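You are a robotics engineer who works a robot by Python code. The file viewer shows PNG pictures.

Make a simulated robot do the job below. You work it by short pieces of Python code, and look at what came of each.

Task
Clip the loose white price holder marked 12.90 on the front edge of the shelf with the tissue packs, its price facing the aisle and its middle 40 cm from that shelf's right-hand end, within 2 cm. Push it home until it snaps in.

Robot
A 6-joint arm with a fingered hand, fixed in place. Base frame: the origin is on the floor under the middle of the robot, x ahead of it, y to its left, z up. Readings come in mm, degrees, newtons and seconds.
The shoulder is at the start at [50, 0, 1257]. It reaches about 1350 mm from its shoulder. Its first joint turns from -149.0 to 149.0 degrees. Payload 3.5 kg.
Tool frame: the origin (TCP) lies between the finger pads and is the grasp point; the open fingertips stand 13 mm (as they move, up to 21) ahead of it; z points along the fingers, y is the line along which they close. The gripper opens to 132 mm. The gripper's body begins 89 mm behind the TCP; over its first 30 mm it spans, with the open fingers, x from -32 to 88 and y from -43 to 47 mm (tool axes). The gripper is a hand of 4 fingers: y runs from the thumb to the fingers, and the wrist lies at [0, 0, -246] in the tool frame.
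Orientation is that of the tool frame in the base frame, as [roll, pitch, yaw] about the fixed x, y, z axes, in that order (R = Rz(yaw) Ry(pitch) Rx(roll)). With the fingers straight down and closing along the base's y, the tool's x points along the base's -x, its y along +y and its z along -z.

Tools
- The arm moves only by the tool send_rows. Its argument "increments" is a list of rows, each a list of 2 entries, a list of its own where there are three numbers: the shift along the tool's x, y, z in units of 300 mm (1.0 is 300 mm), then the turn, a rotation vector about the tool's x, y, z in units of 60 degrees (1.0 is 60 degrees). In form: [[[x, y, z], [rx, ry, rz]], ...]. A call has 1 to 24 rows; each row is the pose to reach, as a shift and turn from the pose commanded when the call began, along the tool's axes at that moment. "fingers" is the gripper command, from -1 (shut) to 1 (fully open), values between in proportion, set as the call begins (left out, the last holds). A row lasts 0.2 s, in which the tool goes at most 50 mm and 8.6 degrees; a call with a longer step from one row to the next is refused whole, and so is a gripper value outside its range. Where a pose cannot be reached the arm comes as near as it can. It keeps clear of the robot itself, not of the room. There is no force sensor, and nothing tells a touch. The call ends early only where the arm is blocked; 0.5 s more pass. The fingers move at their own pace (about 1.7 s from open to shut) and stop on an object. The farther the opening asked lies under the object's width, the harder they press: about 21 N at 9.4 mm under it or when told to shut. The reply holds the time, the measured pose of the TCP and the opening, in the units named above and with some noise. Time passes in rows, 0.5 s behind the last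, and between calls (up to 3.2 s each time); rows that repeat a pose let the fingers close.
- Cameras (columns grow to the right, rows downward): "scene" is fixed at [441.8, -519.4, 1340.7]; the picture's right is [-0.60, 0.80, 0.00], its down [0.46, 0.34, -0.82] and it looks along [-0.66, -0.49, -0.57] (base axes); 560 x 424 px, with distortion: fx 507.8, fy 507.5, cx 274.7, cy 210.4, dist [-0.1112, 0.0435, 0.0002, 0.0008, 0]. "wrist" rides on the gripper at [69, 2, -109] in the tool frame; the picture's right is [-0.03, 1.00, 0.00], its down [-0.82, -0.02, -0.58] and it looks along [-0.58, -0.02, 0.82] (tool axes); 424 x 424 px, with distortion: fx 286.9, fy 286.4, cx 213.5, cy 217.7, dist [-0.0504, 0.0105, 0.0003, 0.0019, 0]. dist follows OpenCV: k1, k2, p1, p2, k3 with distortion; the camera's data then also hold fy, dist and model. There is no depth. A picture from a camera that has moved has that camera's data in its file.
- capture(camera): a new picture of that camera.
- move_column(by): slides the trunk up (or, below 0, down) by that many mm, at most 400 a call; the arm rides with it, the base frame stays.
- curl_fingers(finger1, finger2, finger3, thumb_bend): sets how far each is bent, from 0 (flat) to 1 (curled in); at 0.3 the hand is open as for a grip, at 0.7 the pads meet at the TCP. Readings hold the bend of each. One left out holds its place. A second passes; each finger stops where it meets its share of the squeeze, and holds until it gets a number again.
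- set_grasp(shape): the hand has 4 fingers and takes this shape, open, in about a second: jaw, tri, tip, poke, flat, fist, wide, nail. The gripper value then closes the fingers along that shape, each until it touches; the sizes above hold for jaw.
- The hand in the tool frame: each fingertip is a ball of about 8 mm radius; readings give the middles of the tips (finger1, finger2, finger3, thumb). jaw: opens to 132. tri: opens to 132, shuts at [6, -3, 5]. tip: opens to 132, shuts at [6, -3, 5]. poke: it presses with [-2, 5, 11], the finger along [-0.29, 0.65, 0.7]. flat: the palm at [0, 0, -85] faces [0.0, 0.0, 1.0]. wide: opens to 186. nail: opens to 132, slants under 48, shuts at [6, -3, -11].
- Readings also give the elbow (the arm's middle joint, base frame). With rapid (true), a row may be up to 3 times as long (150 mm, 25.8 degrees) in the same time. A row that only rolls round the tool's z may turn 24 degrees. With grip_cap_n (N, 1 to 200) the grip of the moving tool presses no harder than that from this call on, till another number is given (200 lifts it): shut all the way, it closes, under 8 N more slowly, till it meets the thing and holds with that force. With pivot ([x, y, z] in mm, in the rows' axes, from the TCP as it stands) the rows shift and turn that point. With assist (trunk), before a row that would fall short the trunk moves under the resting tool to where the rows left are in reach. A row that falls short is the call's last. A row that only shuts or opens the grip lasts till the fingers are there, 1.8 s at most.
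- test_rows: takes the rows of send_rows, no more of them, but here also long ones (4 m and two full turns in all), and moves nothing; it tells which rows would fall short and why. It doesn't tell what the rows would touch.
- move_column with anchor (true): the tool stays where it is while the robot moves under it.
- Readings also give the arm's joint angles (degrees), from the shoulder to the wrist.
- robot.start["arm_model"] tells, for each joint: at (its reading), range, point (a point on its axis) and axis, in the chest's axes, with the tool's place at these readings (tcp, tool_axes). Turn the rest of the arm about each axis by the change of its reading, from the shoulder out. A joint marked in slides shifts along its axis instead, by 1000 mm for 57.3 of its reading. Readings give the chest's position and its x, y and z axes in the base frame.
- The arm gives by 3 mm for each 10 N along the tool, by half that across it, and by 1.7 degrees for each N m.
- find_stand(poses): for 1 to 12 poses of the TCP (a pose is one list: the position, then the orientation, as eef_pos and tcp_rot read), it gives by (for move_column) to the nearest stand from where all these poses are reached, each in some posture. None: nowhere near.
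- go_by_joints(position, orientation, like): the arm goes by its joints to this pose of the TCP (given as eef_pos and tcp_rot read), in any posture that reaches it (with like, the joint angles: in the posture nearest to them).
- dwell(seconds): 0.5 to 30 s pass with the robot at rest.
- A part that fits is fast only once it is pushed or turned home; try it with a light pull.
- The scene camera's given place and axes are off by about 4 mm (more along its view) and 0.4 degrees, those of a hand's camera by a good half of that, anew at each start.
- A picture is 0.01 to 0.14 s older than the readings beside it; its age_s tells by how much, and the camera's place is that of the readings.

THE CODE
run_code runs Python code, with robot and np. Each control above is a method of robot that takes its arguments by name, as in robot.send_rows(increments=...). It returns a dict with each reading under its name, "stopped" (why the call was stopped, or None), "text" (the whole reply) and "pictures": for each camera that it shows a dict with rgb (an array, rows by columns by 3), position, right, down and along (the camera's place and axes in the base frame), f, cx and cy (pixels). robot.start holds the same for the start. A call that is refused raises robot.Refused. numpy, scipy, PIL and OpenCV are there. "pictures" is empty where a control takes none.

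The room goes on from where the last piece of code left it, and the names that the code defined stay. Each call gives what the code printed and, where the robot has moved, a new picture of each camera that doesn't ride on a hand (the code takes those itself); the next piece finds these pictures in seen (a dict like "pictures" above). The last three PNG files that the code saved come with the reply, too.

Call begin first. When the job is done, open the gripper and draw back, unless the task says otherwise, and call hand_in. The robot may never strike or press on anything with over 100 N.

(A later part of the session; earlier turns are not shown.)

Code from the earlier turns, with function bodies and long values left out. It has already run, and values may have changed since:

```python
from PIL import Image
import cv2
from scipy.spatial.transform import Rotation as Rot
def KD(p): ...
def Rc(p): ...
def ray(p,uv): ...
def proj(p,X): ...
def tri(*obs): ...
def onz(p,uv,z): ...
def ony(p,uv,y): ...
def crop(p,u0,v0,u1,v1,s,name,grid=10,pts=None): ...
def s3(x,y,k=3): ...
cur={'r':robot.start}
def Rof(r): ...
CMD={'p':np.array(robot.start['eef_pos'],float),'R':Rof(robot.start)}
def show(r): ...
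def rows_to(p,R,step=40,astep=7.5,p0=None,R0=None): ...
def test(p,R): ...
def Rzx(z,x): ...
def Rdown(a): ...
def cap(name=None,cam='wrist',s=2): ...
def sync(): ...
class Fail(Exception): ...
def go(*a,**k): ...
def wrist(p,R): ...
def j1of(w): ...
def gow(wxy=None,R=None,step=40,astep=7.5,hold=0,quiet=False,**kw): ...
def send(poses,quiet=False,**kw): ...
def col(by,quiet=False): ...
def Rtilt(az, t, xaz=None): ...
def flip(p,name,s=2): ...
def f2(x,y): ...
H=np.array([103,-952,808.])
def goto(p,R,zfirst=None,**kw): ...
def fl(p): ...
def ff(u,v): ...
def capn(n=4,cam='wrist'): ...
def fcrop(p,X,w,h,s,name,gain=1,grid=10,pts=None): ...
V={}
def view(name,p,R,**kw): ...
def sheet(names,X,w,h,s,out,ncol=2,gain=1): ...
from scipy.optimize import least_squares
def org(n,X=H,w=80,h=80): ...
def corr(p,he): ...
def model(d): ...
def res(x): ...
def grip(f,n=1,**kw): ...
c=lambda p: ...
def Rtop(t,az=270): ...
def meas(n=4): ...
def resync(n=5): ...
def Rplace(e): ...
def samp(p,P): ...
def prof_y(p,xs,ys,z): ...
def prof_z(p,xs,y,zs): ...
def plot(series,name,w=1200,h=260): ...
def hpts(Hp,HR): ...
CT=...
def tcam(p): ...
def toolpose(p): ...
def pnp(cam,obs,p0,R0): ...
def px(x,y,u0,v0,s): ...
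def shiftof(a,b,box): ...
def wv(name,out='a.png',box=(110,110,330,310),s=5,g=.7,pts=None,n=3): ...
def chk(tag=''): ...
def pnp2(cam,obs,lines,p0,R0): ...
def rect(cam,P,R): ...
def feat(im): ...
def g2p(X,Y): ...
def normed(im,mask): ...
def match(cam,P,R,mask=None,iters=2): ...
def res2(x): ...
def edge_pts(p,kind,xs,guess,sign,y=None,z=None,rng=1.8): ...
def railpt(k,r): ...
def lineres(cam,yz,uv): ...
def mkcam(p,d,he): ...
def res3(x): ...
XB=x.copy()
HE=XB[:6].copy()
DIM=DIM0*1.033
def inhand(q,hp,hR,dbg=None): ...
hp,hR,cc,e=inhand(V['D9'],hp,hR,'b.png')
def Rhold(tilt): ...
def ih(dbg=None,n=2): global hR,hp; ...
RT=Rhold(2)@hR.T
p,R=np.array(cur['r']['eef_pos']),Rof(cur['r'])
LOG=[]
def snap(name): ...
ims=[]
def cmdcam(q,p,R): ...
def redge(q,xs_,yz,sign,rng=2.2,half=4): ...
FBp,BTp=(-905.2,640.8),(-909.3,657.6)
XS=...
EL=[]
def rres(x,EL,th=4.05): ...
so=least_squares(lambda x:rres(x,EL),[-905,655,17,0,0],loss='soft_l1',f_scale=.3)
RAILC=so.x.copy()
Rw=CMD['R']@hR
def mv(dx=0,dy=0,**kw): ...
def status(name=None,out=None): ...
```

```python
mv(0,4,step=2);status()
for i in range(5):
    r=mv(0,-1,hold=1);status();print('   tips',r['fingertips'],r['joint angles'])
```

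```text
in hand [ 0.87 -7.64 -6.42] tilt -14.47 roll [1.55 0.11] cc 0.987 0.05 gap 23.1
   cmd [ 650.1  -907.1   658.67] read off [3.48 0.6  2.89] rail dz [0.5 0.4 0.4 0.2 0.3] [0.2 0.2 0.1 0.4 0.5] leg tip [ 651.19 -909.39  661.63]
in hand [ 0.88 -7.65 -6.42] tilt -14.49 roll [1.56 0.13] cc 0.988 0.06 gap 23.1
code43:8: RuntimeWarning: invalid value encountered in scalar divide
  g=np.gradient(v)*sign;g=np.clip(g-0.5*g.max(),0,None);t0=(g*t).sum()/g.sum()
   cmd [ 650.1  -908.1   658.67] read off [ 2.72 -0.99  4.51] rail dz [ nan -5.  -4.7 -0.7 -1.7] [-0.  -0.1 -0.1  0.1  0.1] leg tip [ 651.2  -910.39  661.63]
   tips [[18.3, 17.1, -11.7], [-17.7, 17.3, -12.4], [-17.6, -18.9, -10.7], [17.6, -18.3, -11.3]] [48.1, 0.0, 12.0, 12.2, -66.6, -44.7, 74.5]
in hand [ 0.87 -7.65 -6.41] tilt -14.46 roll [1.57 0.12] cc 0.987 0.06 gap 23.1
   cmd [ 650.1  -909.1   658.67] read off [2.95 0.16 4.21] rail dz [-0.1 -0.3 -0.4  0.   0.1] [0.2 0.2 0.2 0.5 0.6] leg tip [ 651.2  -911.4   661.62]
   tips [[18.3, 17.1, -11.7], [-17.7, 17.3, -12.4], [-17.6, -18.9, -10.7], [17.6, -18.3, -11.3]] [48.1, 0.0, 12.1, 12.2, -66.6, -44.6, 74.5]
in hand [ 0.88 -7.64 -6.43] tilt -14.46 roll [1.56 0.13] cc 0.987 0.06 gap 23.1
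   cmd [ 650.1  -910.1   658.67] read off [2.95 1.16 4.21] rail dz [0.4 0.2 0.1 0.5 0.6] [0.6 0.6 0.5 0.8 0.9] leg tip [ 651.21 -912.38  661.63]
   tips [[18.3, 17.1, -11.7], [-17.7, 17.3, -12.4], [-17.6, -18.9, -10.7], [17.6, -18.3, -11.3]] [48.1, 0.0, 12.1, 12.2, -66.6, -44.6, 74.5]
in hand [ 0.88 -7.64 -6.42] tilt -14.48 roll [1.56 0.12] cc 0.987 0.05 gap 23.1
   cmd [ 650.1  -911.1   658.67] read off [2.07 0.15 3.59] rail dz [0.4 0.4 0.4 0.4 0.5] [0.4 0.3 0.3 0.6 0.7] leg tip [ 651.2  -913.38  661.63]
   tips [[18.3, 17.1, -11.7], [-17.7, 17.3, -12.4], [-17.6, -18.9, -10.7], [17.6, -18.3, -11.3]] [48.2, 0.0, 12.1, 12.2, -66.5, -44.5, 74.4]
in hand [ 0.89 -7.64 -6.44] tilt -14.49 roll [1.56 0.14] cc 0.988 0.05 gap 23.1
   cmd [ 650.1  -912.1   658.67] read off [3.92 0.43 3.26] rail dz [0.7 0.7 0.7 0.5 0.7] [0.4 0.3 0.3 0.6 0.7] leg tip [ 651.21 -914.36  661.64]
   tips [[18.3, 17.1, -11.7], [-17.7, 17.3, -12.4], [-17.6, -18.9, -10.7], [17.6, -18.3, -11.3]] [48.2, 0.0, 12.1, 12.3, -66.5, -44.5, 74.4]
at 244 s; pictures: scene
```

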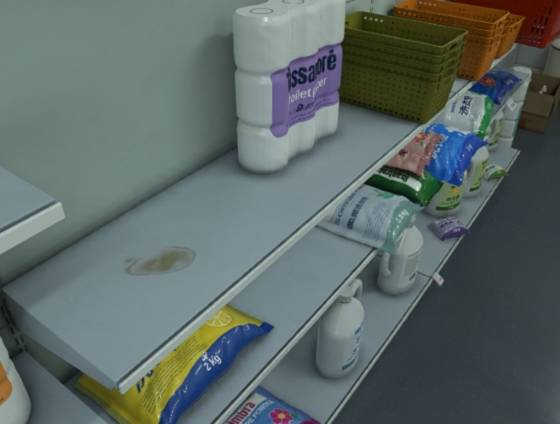

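```python
h0=hp.copy()
for dz in (-4,-2,-1.5,-1.5,-1.5):
    r=col(dz,quiet=True);status('F2','a.png');print('   tips',r['fingertips'])
    if np.linalg.norm(hp-h0)>0.8: print('holder moved');break
```

```text
in hand [ 0.88 -7.61 -6.45] tilt -14.35 roll [1.59 0.06] cc 0.987 0.06 gap 23.0
   cmd [ 650.1  -912.1   654.67] read off [ 1.38 -0.14  3.3 ] rail dz [ 0.1  0.1  0.1 -0.   0.2] [-0.2 -0.1 -0.2  0.1  0.1] leg tip [ 651.2  -914.39  657.65]
   tips [[18.3, 17.1, -11.7], [-17.7, 17.3, -12.4], [-17.6, -18.9, -10.7], [17.6, -18.3, -11.3]]
in hand [ 0.88 -7.62 -6.46] tilt -14.33 roll [1.62 0.06] cc 0.987 0.06 gap 23.0
   cmd [ 650.1  -912.1   652.67] read off [2.07 0.52 4.15] rail dz [-0.3 -0.3 -0.3 -0.5 -0.3] [-0.5 -0.6 -0.6 -0.3 -0.3] leg tip [ 651.21 -914.38  655.64]
   tips [[18.3, 17.1, -11.7], [-17.7, 17.3, -12.4], [-17.6, -18.9, -10.7], [17.6, -18.3, -11.3]]
in hand [ 0.92 -7.35 -6.61] tilt -14.26 roll [1.5  0.21] cc 0.987 0.05 gap 22.8
   cmd [ 650.1  -912.1   651.17] read off [1.07 0.41 3.51] rail dz [-0.5 -0.5 -0.5 -0.7 -0.6] [-0.8 -0.8 -0.8 -0.5 -0.5] leg tip [ 651.24 -914.32  654.43]
   tips [[18.3, 17.1, -11.7], [-17.7, 17.3, -12.4], [-18.3, -18.8, -10.2], [17.6, -18.3, -11.3]]
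in hand [ 0.96 -6.16 -6.78] tilt -13.51 roll [1.55 0.18] cc 0.987 0.04 gap 22.8
   cmd [ 650.1  -912.1   649.67] read off [2.43 0.17 4.89] rail dz [-0.7 -0.8 -1.4 -0.9 -0.9] [-0.9 -0.9 -1.  -0.9 -0.8] leg tip [ 651.25 -914.6   653.98]
   tips [[18.2, 17.7, -12.0], [-18.5, 18.8, -12.1], [-18.4, -17.5, -11.6], [18.6, -18.1, -12.7]]
holder moved
at 247 s; pictures: scene, a.png
```

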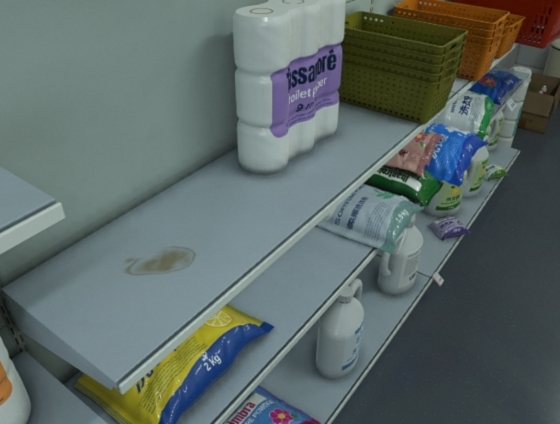

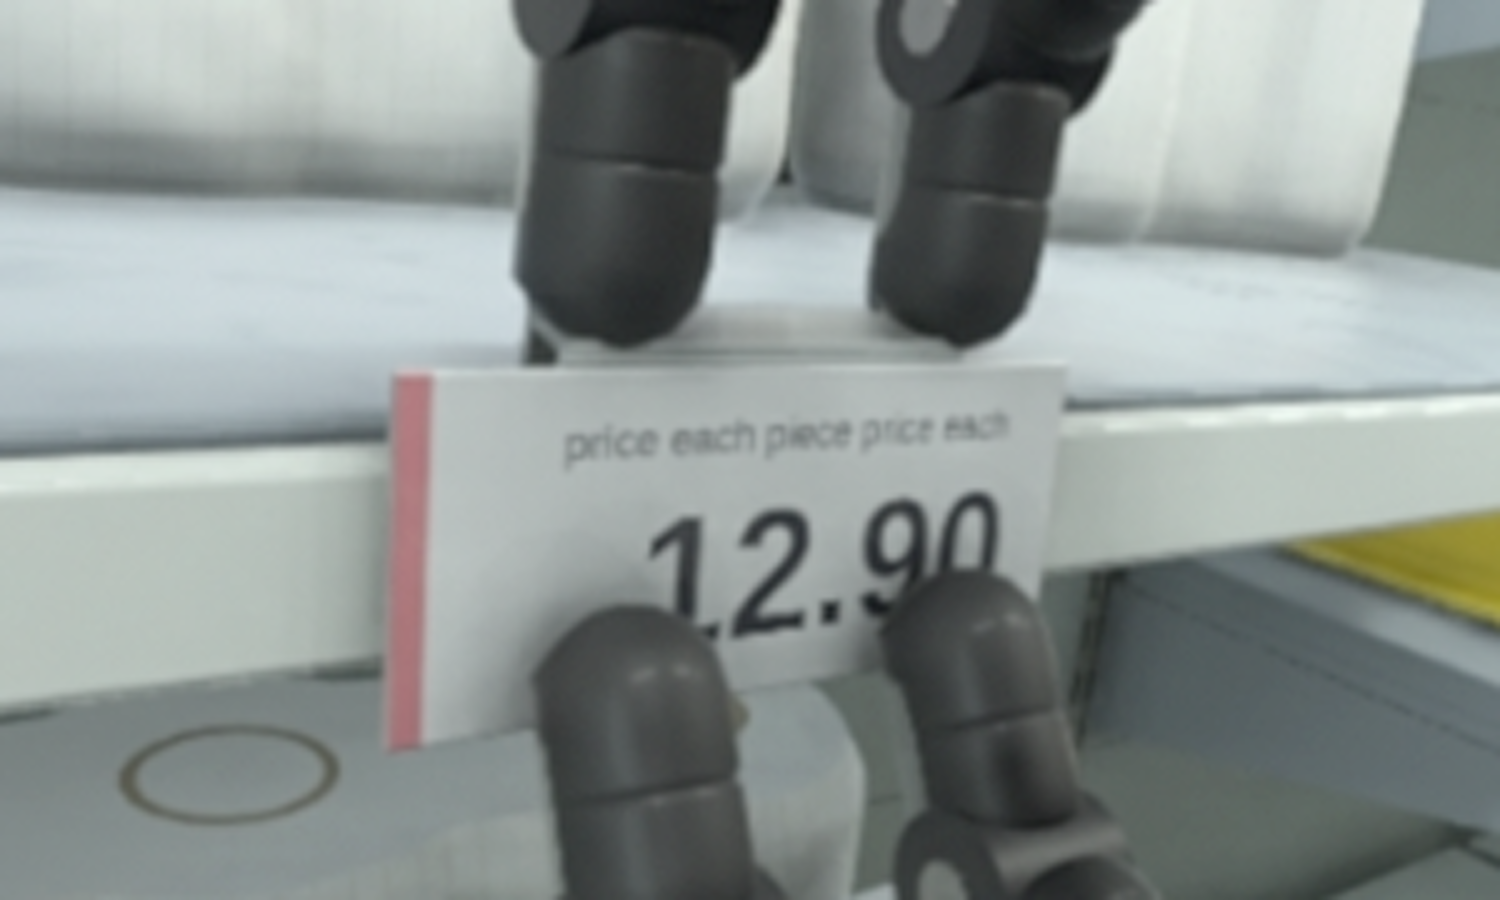

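```python
col(3.5,quiet=True);status()
mv(0,1.6,hold=1);status()
h0=hp.copy()
for dz in (-1.5,-1.5,-1.5,-1.5):
    r=col(dz,quiet=True);status('F3','a.png');print('   tips',r['fingertips'])
    if np.linalg.norm(hp-h0)>0.6: print('holder moved');break
```

```text
code37:14: RuntimeWarning: invalid value encountered in log
  g=np.log(im[...,1]+10);m=mask.astype(np.float32)
Traceback (most recent call last):
  File "code44", line 5, in status
    q=ih(n=3);cam=cmdcam(q,CMD['p'],CMD['R']);tp,tR=toolpose(q)
  File "code41", line 9, in ih
    q=capn(n);hp,hR,cc,e=inhand(q,hp,hR,dbg)
                         ~~~~~~^^^^^^^^^^^^^
  File "code40", line 15, in inhand
    uv,cc,im=match(cam,P,hR,mask=m,iters=3)
             ~~~~~^^^^^^^^^^^^^^^^^^^^^^^^^
  File "code37", line 32, in match
    cc,W=cv2.findTransformECC(a,b,W,cv2.MOTION_HOMOGRAPHY,(3,100,1e-7),m.astype(np.uint8),1)
         ~~~~~~~~~~~~~~~~~~~~^^^^^^^^^^^^^^^^^^^^^^^^^^^^^^^^^^^^^^^^^^^^^^^^^^^^^^^^^^^^^^^
cv2.error: OpenCV(4.12.0) /io/opencv/modules/video/src/ecc.cpp:574: error: (-7:Iterations do not converge) NaN encountered. in function 'findTransformECC'
at 247 s; pictures: scene
```

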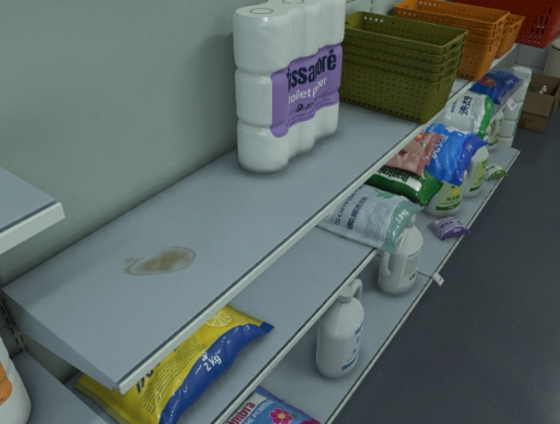

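```python
print(cur['r']['text'])
def look(name,out='a.png'):
    q=V[name]=capn(3)
    im=np.clip((q['rgb']/255.)**.75*290,0,255).astype(np.uint8)[60:360,130:310]
    Image.fromarray(np.rot90(cv2.resize(im,None,fx=5,fy=5,interpolation=cv2.INTER_CUBIC))).save(out);return q
q=look('F3');Image.fromarray(np.rot90(q['rgb'])).resize((848,848),Image.BICUBIC).save('b.png')
```

```text
t: 247.5
eef_pos: [652.4, -912.4, 655.6]
tcp_rot: [106.0, -1.6, -0.7]
finger_gap: 21.9
shape: nail
bend: [0.7, 0.7, 0.7, 0.52]
fingertips: [[17.4, 16.7, -12.6], [-18.5, 18.2, -11.6], [-17.5, -18.6, -11.2], [17.2, -18.7, -11.5]]
joint angles: [48.2, 0.0, 12.1, 12.3, -66.8, -44.4, 74.6]
elbow: [588.5, -599.5, 723.8]
trunk travel left (down, up): [-389.0, 581.0]
chest position: [-0.8, -0.0, 722.9]
chest axes: [[1.0, 0.0, 0.0], [0.0, 1.0, 0.0], [0.0, 0.0, 1.0]]
at 247 s; pictures: a.png, b.png
```

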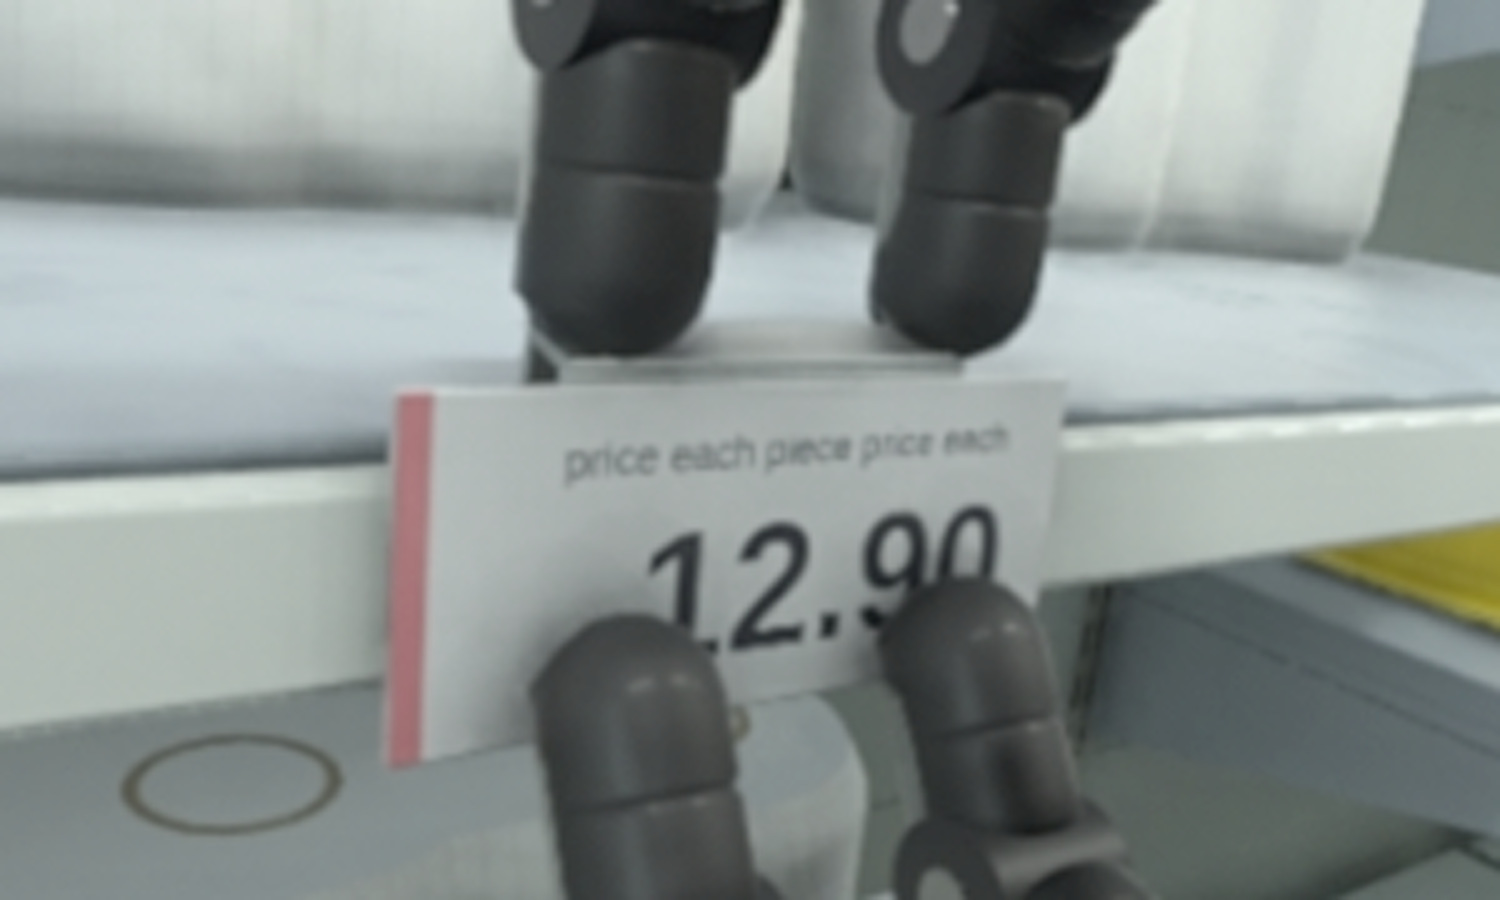

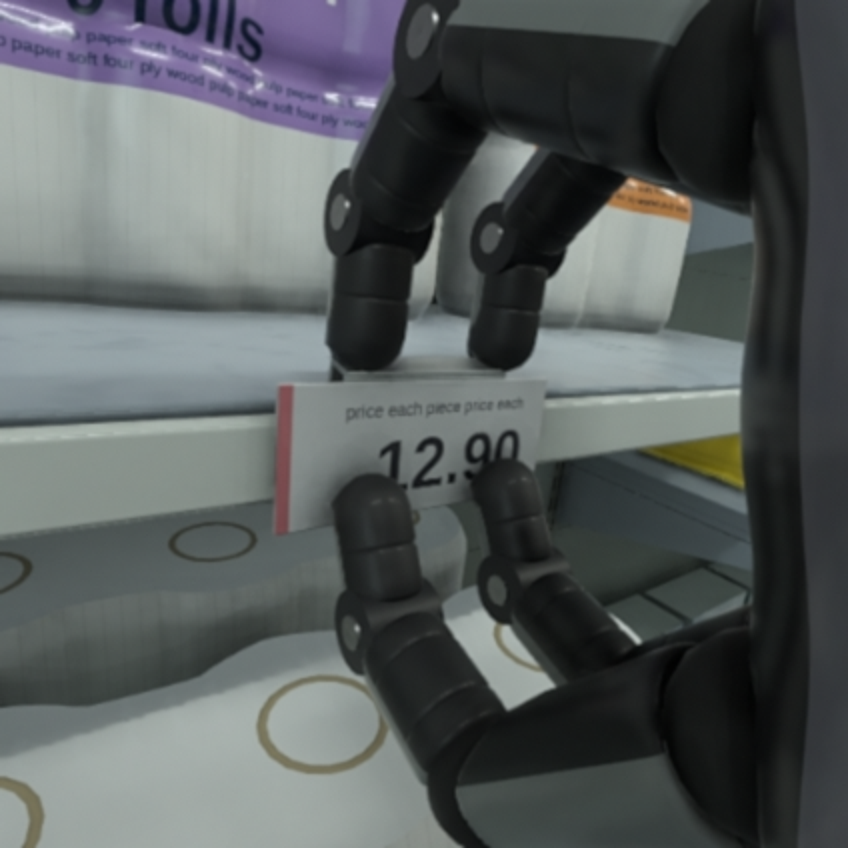

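```python
import warnings;warnings.filterwarnings('ignore')
def ih(dbg=None,n=2):
    global hp,hR
    q=capn(n);best=None
    for dy in (0,-1.2,1.2,-2.4,2.4,3.6,-3.6):
        try:
            a=inhand(q,hp+[0,dy,0],hR,dbg)
            if best is None or a[2]>best[2]:best=a
            if a[2]>.975:break
        except Exception as e: pass
    hp,hR,cc,e=best
    print('in hand',hp,'tilt',np.degrees(np.arcsin(hR[2,1])).round(2),'roll',np.degrees(np.arcsin(hR[1:,0])),'cc',round(cc,3),round(e,2),'gap',cur['r']['finger_gap']);return q
status()
mv(0,1.6,hold=1);status()
h0=hp.copy()
for dz in (-1.5,-1.5,-1.5,-1.5):
    r=col(dz,quiet=True);status('F4','a.png');print('   tips',r['fingertips'])
    if np.linalg.norm(hp-h0)>0.6: print('holder moved');break
```

```text
in hand [ 0.9  -7.48 -6.54] tilt -14.24 roll [1.65 0.2 ] cc 0.986 0.07 gap 21.9
   cmd [ 650.1  -912.1   653.17] read off [3.13 1.02 4.47] rail dz [-2.1 -1.4  0.   0.3  0.4] [0.6 0.6 0.6 0.8 0.8] leg tip [ 651.24 -914.35  656.28]
in hand [ 0.91 -7.53 -6.53] tilt -14.34 roll [1.71 0.23] cc 0.986 0.06 gap 21.9
   cmd [ 650.1  -910.5   653.17] read off [2.43 1.41 4.21] rail dz [0.3 0.3 0.3 0.1 0.4] [0.2 0.2 0.1 0.4 0.5] leg tip [ 651.27 -912.73  656.25]
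in hand [ 0.91 -7.53 -6.53] tilt -14.35 roll [1.71 0.24] cc 0.986 0.06 gap 21.9
   cmd [ 650.1  -910.5   651.67] read off [1.56 0.64 4.04] rail dz [-0.4 -0.5 -0.5 -0.6 -0.4] [-0.7 -0.7 -0.7 -0.4 -0.4] leg tip [ 651.27 -912.73  654.75]
   tips [[17.4, 16.7, -12.6], [-18.5, 18.2, -11.6], [-17.5, -18.6, -11.2], [17.2, -18.7, -11.5]]
in hand [ 0.9  -7.53 -6.5 ] tilt -14.36 roll [1.77 0.22] cc 0.986 0.06 gap 22.1
   cmd [ 650.1  -910.5   650.17] read off [2.3  0.52 3.53] rail dz [-0.4 -0.4 -1.1 -0.4 -0.4] [-0.6 -0.6 -0.6 -0.4 -0.3] leg tip [ 651.28 -912.76  653.24]
   tips [[17.4, 16.7, -12.6], [-18.5, 18.2, -11.6], [-17.5, -18.6, -11.2], [17.2, -18.7, -11.5]]
in hand [ 0.89 -7.61 -6.45] tilt -14.48 roll [1.8  0.22] cc 0.986 0.07 gap 22.1
   cmd [ 650.1  -910.5   648.67] read off [ 3.37 -0.92  3.68] rail dz [-0.8 -0.9 -1.2 -0.5 -0.4] [-0.7 -0.8 -0.8 -0.4 -0.5] leg tip [ 651.27 -912.76  651.67]
   tips [[17.4, 16.7, -12.6], [-18.5, 18.2, -11.6], [-17.5, -18.6, -11.2], [17.2, -18.7, -11.5]]
in hand [ 0.9  -7.51 -6.47] tilt -14.32 roll [1.76 0.24] cc 0.986 0.06 gap 22.1
   cmd [ 650.1  -910.5   647.17] read off [ 2.69 -0.18  5.01] rail dz [-1.4 -1.6 -1.6 -1.  -0.9] [-0.9 -0.9 -0.9 -0.7 -0.6] leg tip [ 651.27 -912.8   650.25]
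   tips [[17.4, 16.7, -12.6], [-18.5, 18.2, -11.6], [-17.5, -18.6, -11.2], [17.2, -18.7, -11.5]]
at 250 s; pictures: scene, a.png
```

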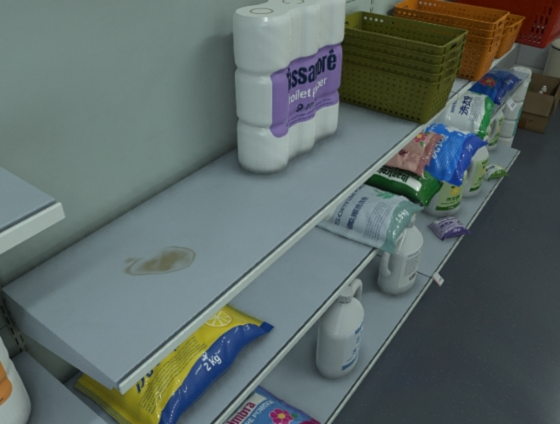

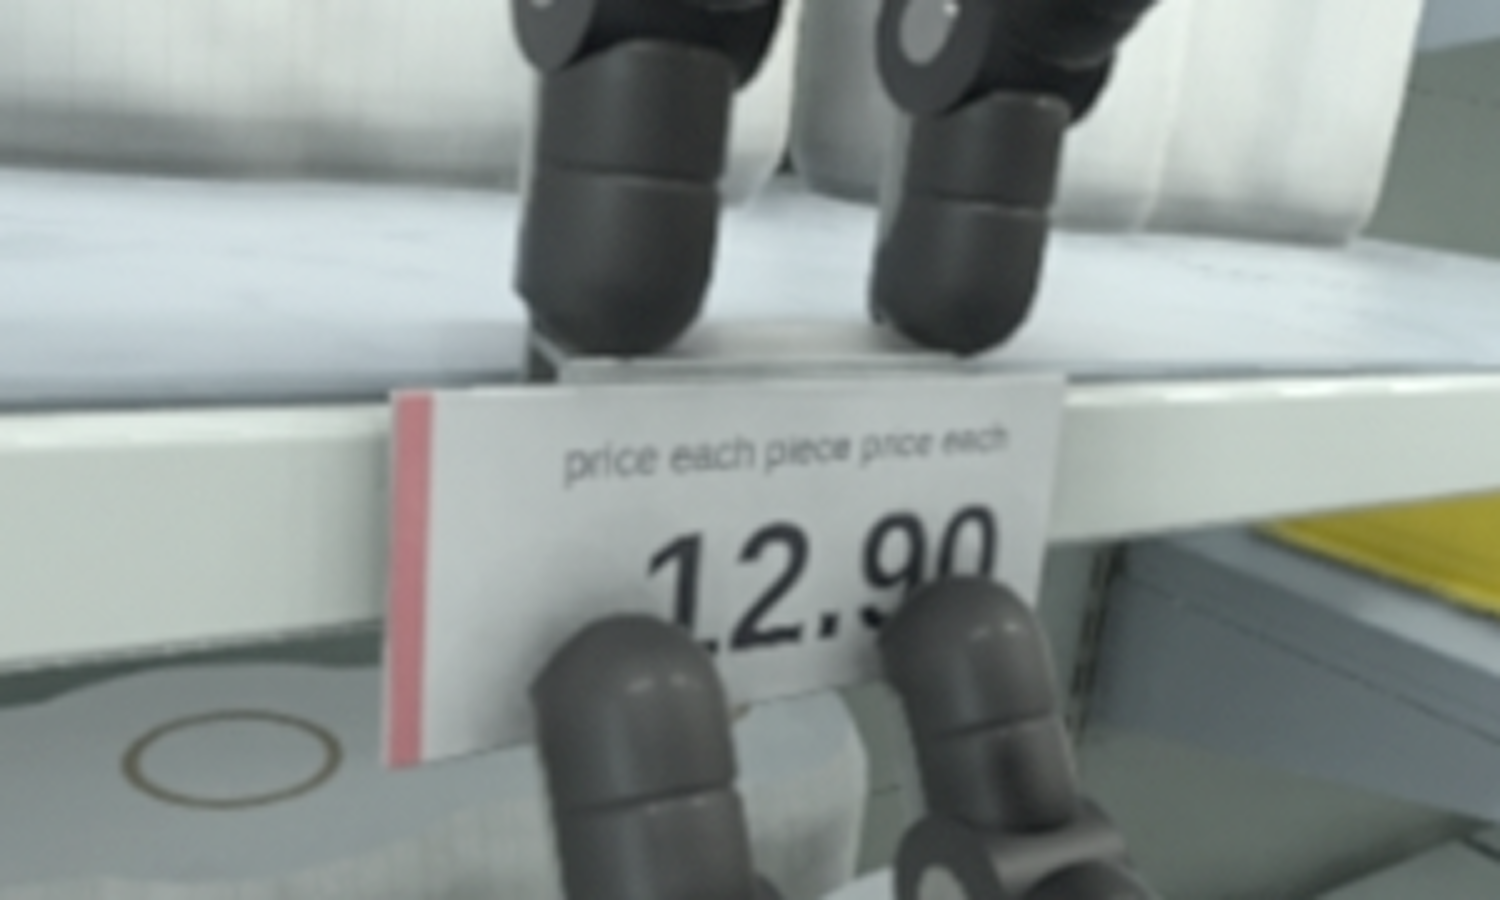

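```python
for dz in (-1.5,-1.5,-1.5,-1.5):
    r=col(dz,quiet=True);status('F5','a.png');print('   tips',r['fingertips'])
    if np.linalg.norm(hp-h0)>1.5: print('holder moved');break
```

```text
in hand [ 0.77 -6.86 -6.36] tilt -13.54 roll [1.64 0.1 ] cc 0.987 0.08 gap 21.8
   cmd [ 650.1  -910.5   645.67] read off [ 3.08 -0.06  2.61] rail dz [-0.9 -1.  -1.2 -0.6 -0.5] [-0.7 -0.7 -0.7 -0.6 -0.4] leg tip [ 651.08 -913.2   649.19]
   tips [[18.2, 17.8, -11.7], [-17.6, 18.6, -11.5], [-16.9, -16.9, -11.8], [17.5, -18.1, -12.6]]
in hand [ 0.83 -6.62 -6.64] tilt -11.94 roll [1.8  0.17] cc 0.988 0.06 gap 21.8
   cmd [ 650.1  -910.5   644.17] read off [ 2.36 -0.87  5.36] rail dz [-1.9 -1.9 -1.9 -1.4 -1.3] [-1.2 -1.2 -1.2 -0.8 -0.8] leg tip [ 651.18 -913.23  647.69]
   tips [[18.5, 17.9, -10.4], [-18.2, 18.8, -11.9], [-16.9, -16.9, -11.8], [17.9, -17.7, -12.4]]
in hand [ 0.95 -5.86 -6.72] tilt -11.47 roll [1.34 0.42] cc 0.988 0.06 gap 21.3
   cmd [ 650.1  -910.5   642.67] read off [2.18 0.29 3.24] rail dz [-0.9 -0.9 -1.  -0.8 -0.6] [-0.7 -0.7 -0.7 -0.5 -0.5] leg tip [ 651.23 -913.43  646.86]
   tips [[17.4, 18.9, -11.0], [-18.2, 18.8, -11.9], [-18.4, -16.0, -12.3], [17.9, -17.7, -12.4]]
holder moved
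at 252 s; pictures: scene, a.png
```

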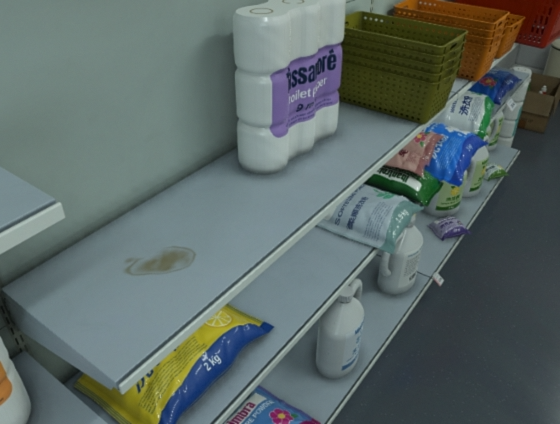

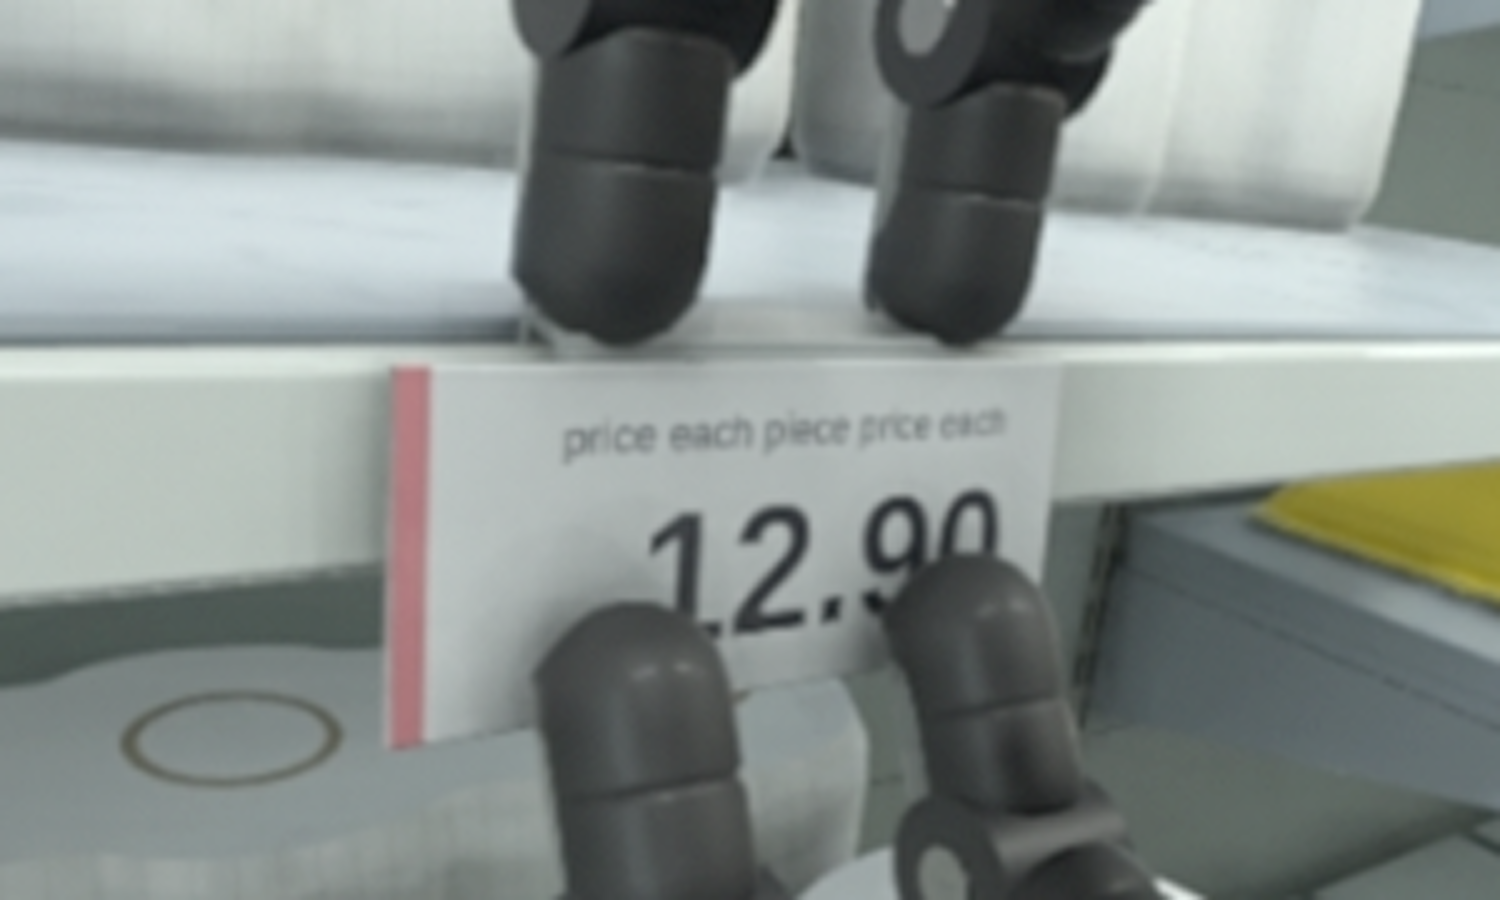

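```python
for dz in (-1.5,-1.5,-1.5):
    r=col(dz,quiet=True);status('F6','a.png');print('   tips',r['fingertips'])
```

```text
in hand [ 0.97 -5.12 -6.77] tilt -10.08 roll [1.34 0.33] cc 0.989 0.05 gap 21.4
   cmd [ 650.1  -910.5   641.17] read off [2.31 1.65 4.82] rail dz [-1.3 -1.5 -1.4 -1.4 -1.4] [-1.3 -1.3 -1.3 -1.1 -1.1] leg tip [ 651.21 -913.78  645.82]
   tips [[17.4, 18.9, -11.0], [-17.4, 19.8, -10.7], [-16.8, -14.7, -13.2], [18.7, -16.8, -13.8]]
in hand [ 0.93 -4.72 -6.83] tilt -9.71 roll [1.52 0.28] cc 0.988 0.06 gap 21.4
   cmd [ 650.1  -910.5   639.67] read off [4.16 0.4  4.34] rail dz [-1.7 -1.8 -2.  -1.9 -1.7] [-1.7 -1.7 -1.8 -1.5 -1.6] leg tip [ 651.19 -913.89  644.64]
   tips [[17.4, 18.9, -11.0], [-17.4, 19.8, -10.7], [-16.8, -14.7, -13.2], [18.7, -16.8, -13.8]]
in hand [ 0.94 -3.35 -6.82] tilt -9.22 roll [1.41 0.15] cc 0.99 0.06 gap 22.1
   cmd [ 650.1  -910.5   638.17] read off [2.42 1.5  6.28] rail dz [-1.8 -2.  -1.9 -2.1 -2.3] [-1.8 -1.8 -1.8 -1.9 -1.9] leg tip [ 651.13 -914.35  644.35]
   tips [[18.4, 20.6, -11.2], [-18.1, 21.1, -10.8], [-18.5, -14.3, -12.3], [18.7, -16.8, -13.8]]
at 253 s; pictures: scene, a.png
```

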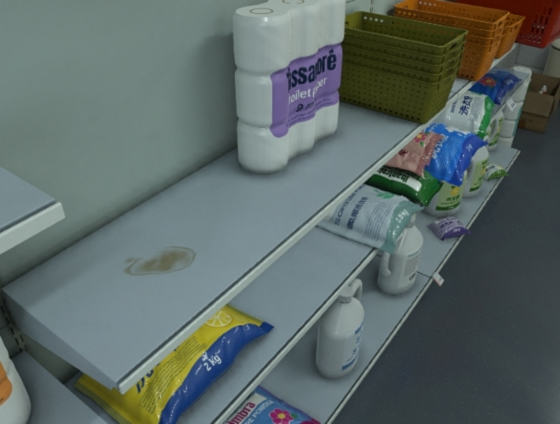

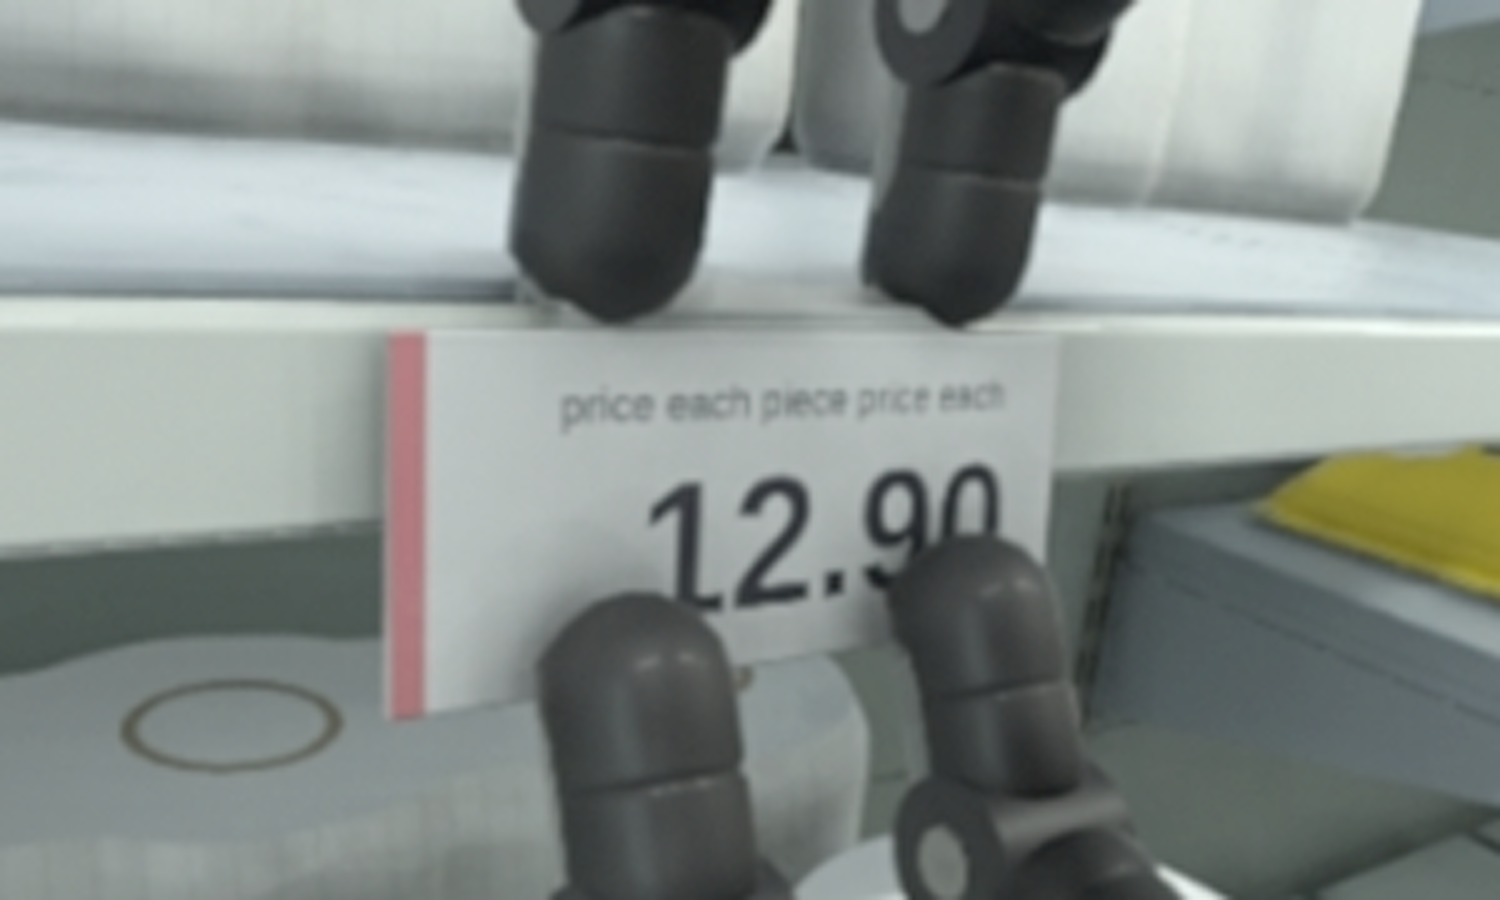

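```python
for dz in (2.5,2,1.5,1.5,1.5):
    r=col(dz,quiet=True);status('F7','a.png');print('   tips',r['fingertips'])
```

```text
in hand [ 0.95 -3.84 -6.75] tilt -9.4 roll [1.44 0.17] cc 0.989 0.05 gap 22.2
   cmd [ 650.1  -910.5   640.67] read off [2.8  0.17 3.86] rail dz [-0.  -0.1 -0.2  0.  -0.1] [0.1 0.2 0.2 0.1 0.2] leg tip [ 651.15 -914.26  646.4 ]
   tips [[18.4, 20.6, -11.2], [-18.1, 21.1, -10.8], [-18.5, -14.3, -12.3], [18.7, -16.8, -13.8]]
in hand [ 0.96 -5.   -6.67] tilt -9.82 roll [1.49 0.21] cc 0.988 0.05 gap 22.2
   cmd [ 650.1  -910.5   642.67] read off [2.31 1.69 1.78] rail dz [0.9 0.8 0.8 0.9 0.8] [1.  1.  0.9 1.  1.1] leg tip [ 651.22 -913.95  647.35]
   tips [[17.5, 19.3, -11.2], [-18.0, 20.3, -10.2], [-18.3, -15.4, -13.1], [18.3, -18.1, -13.5]]
in hand [ 0.91 -5.53 -6.62] tilt -9.79 roll [1.43 0.29] cc 0.988 0.04 gap 22.1
   cmd [ 650.1  -910.5   644.17] read off [2.78 0.1  1.52] rail dz [1.8 1.6 1.6 1.7 1.9] [1.9 1.9 1.9 1.9 2. ] leg tip [ 651.18 -913.85  648.32]
   tips [[18.5, 18.2, -10.6], [-18.3, 19.6, -10.9], [-17.1, -16.5, -14.2], [18.5, -19.7, -13.3]]
in hand [ 0.9  -6.19 -6.51] tilt -10.02 roll [1.5  0.21] cc 0.988 0.04 gap 21.8
   cmd [ 650.1  -910.5   645.67] read off [2.78 0.18 0.89] rail dz [2.6 2.5 2.3 2.5 2.7] [2.6 2.6 2.6 2.7 2.8] leg tip [ 651.19 -913.73  649.21]
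   tips [[18.5, 18.2, -10.6], [-18.3, 19.6, -10.9], [-17.1, -16.5, -14.2], [18.5, -19.7, -13.3]]
in hand [ 0.91 -7.37 -6.57] tilt -10.52 roll [1.46 0.36] cc 0.984 0.04 gap 21.8
   cmd [ 650.1  -910.5   647.17] read off [ 2.58 -0.64 -0.2 ] rail dz [2.8 2.5 2.5 2.9 3.1] [2.9 2.9 2.8 3.1 3.1] leg tip [ 651.25 -913.28  649.69]
   tips [[18.2, 16.9, -11.2], [-17.6, 18.0, -11.4], [-19.3, -17.0, -12.7], [18.5, -20.5, -13.2]]
at 256 s; pictures: scene, a.png
```

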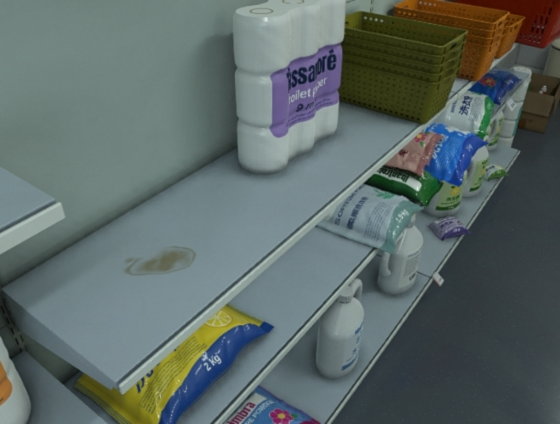

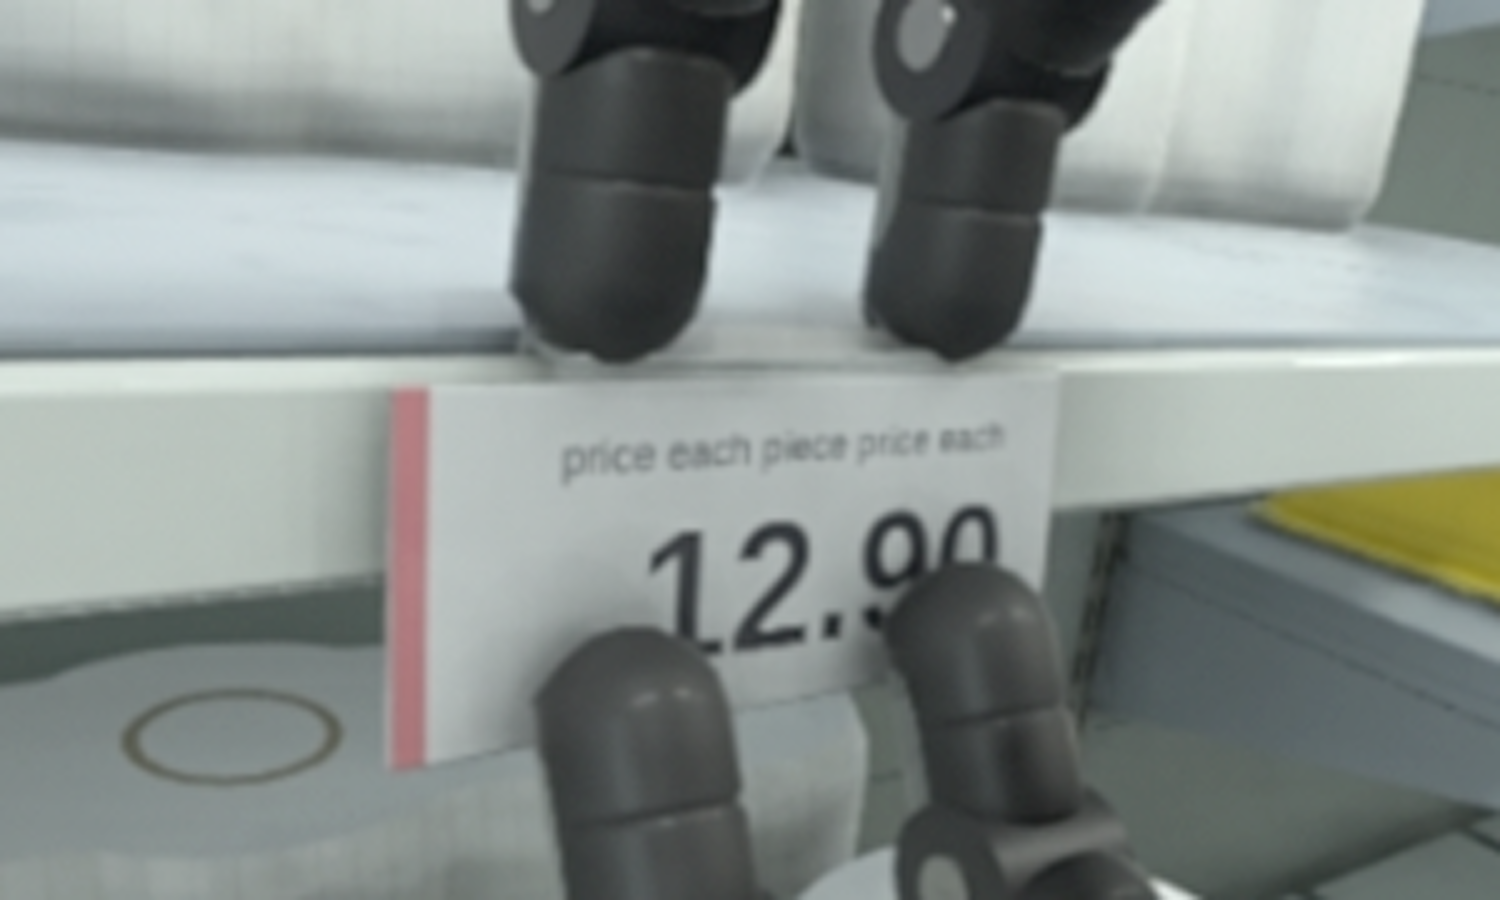

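```python
r=col(-4.5,quiet=True);status()
for f in (-0.62,-0.5,-0.34):
    r=grip(f,n=2);print(r['finger_gap'],r['fingertips'])
    status('F8','a.png')
Rw=CMD['R']@hR;print('lean',np.degrees(np.arcsin(-Rw[1,1])))
```

```text
in hand [ 0.92 -6.37 -6.53] tilt -9.73 roll [1.46 0.25] cc 0.988 0.06 gap 21.8
   cmd [ 650.1  -910.5   642.67] read off [ 3.95 -0.05  3.02] rail dz [-0.4 -0.5 -0.7 -0.8 -0.5] [-0.5 -0.5 -0.5 -0.5 -0.5] leg tip [ 651.21 -913.71  645.98]
23.1 [[17.7, 19.8, -9.7], [-18.4, 20.3, -11.0], [-18.2, -16.8, -12.3], [18.0, -18.1, -11.6]]
in hand [ 0.75 -6.27 -5.78] tilt -9.22 roll [ 1.41 -0.07] cc 0.988 0.05 gap 23.1
   cmd [ 650.1  -910.5   642.67] read off [3.63 1.89 4.69] rail dz [-0.3 -0.4 -0.4 -0.7 -0.7] [-0.4 -0.3 -0.3 -0.5 -0.6] leg tip [ 650.97 -914.52  645.76]
31.2 [[17.2, 22.9, -11.0], [-18.7, 21.6, -10.6], [-18.4, -23.5, -10.5], [17.8, -24.6, -11.2]]
in hand [ 0.36 -3.85 -7.77] tilt -10.57 roll [0.64 0.77] cc 0.991 0.04 gap 31.2
   cmd [ 650.1  -910.5   642.67] read off [2.44 0.28 2.77] rail dz [-0.2 -0.3 -0.5 -0.1 -0. ] [-0.1 -0.1 -0.1  0.2  0.1] leg tip [ 650.51 -913.11  648.9 ]
41.4 [[17.9, 29.2, -10.2], [-18.0, 30.6, -11.1], [-17.6, -30.2, -10.5], [18.3, -30.2, -10.3]]
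in hand [ 0.14 -5.78 -7.39] tilt -8.29 roll [1.63 0.33] cc 0.993 0.04 gap 41.4
   cmd [ 650.1  -910.5   642.67] read off [2.46 0.37 2.77] rail dz [-0.2 -0.2 -0.4 -0.1  0.1] [ 0.   0.  -0.   0.3  0.4] leg tip [ 650.46 -913.22  646.49]
lean 8.183657660726102
at 261 s; pictures: scene, a.png
```

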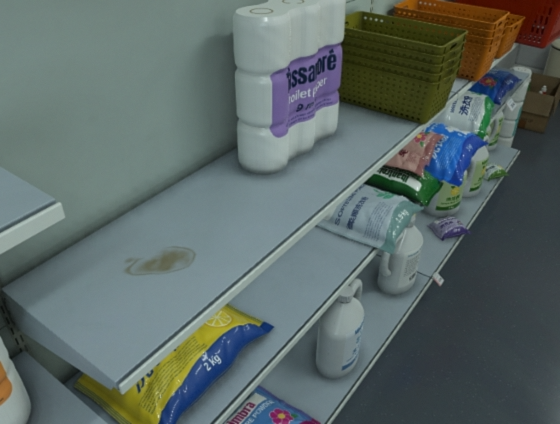

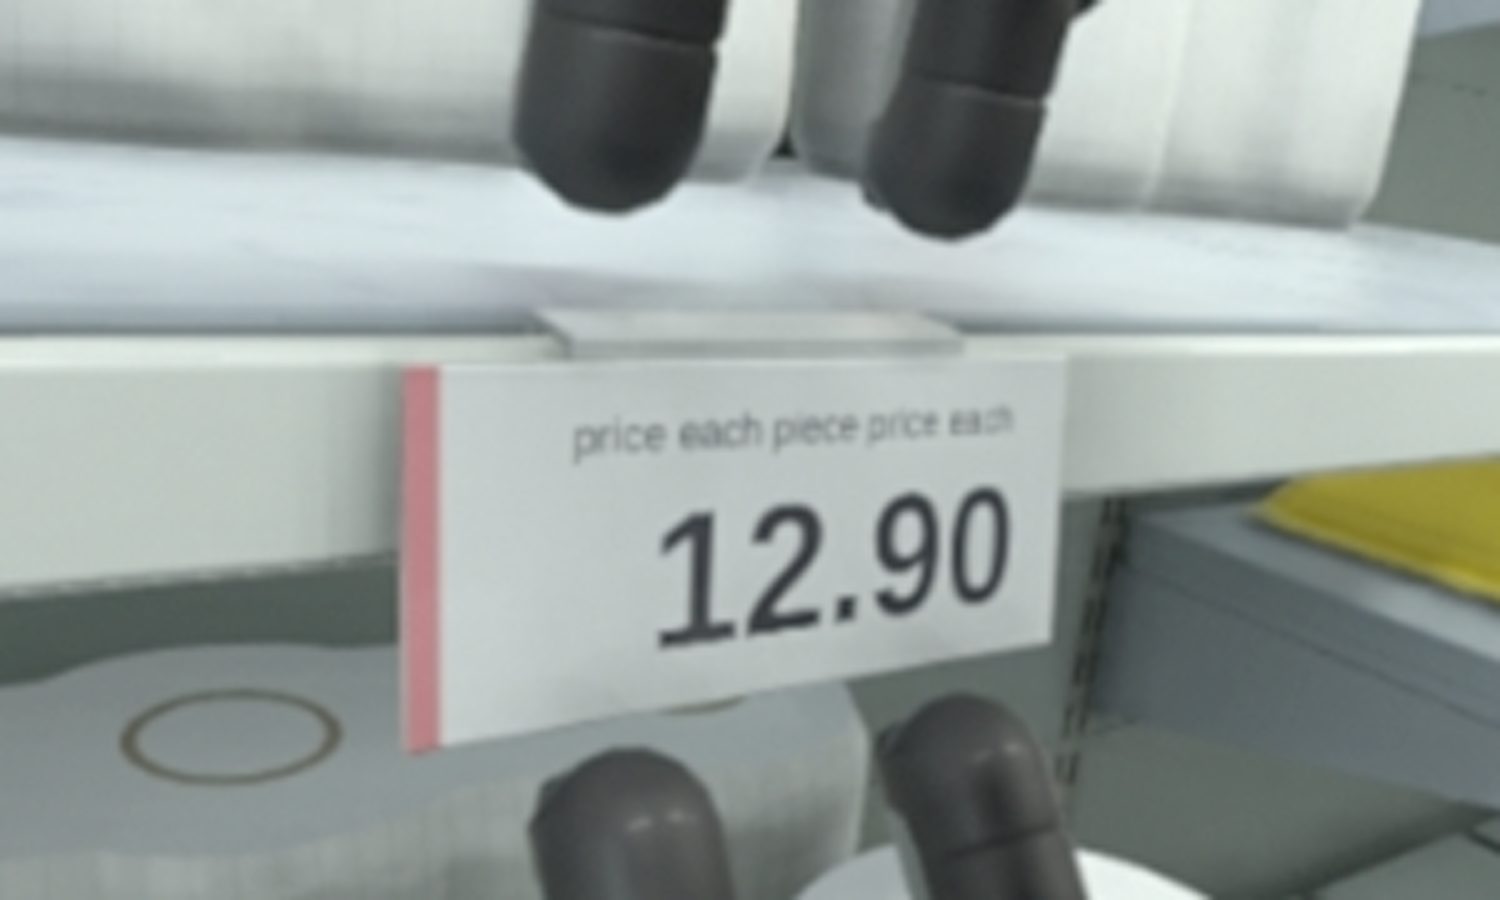

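```python
HW0=(CMD['p']+CMD['R']@hp,CMD['R']@hR);CMDplace=(CMD['p'].copy(),CMD['R'].copy())
mv(0,15,step=5);mv(0,45,step=15)
# profile of the hook from the early side view
cam=c(V['A3']);Rh=Rot.from_rotvec(XB[9:12]).as_matrix();Ph=XB[6:9]
def onX(uv,X):
    o,d=ray(cam,ff(*uv));o=Rh.T@(o-Ph);d=Rh.T@d;return (o+d*(X-o[0])/d[0])[1:]
for k,uv,X in (('plate bottom front',(175.2,299.8),35),('plate bottom back',(176.5,302.3),35),('plate top back',(239.5,274.8),35),('F',(241,269.5),21),('K outer',(250.5,283),21),('K inner',(246.8,282.2),21),('leg tip outer',(233.6,295.5),21),('leg tip inner',(232.2,293.4),21)):print(k,onX(uv,X))
fcrop(V['A3'],H,45,25,14,'b.png',gain=1.1)
robot.set_grasp(shape='jaw');grip(1,grip_cap_n=200)
view('G1',[653,-868,665],Rplace(16.5),zfirst=True)
look('G1')
```

```text
plate bottom front [-13.24   0.07]
plate bottom back [-13.11  -1.09]
plate top back [15.67 -0.68]
F [17.96 -0.37]
K outer [19.63 -7.82]
K inner [18.17 -6.81]
leg tip outer [ 10.09 -10.05]
leg tip inner [ 9.86 -8.92]
t 265.7 pos [655.6, -866.8, 666.2] rot [106.2, -0.2, -0.2] gap 131.9 j [46.1, 0.0, 11.2, 11.4, -67.3, -46.4, 74.1] chest z 735.3 stop None
at 266 s; pictures: scene, b.png, a.png
```

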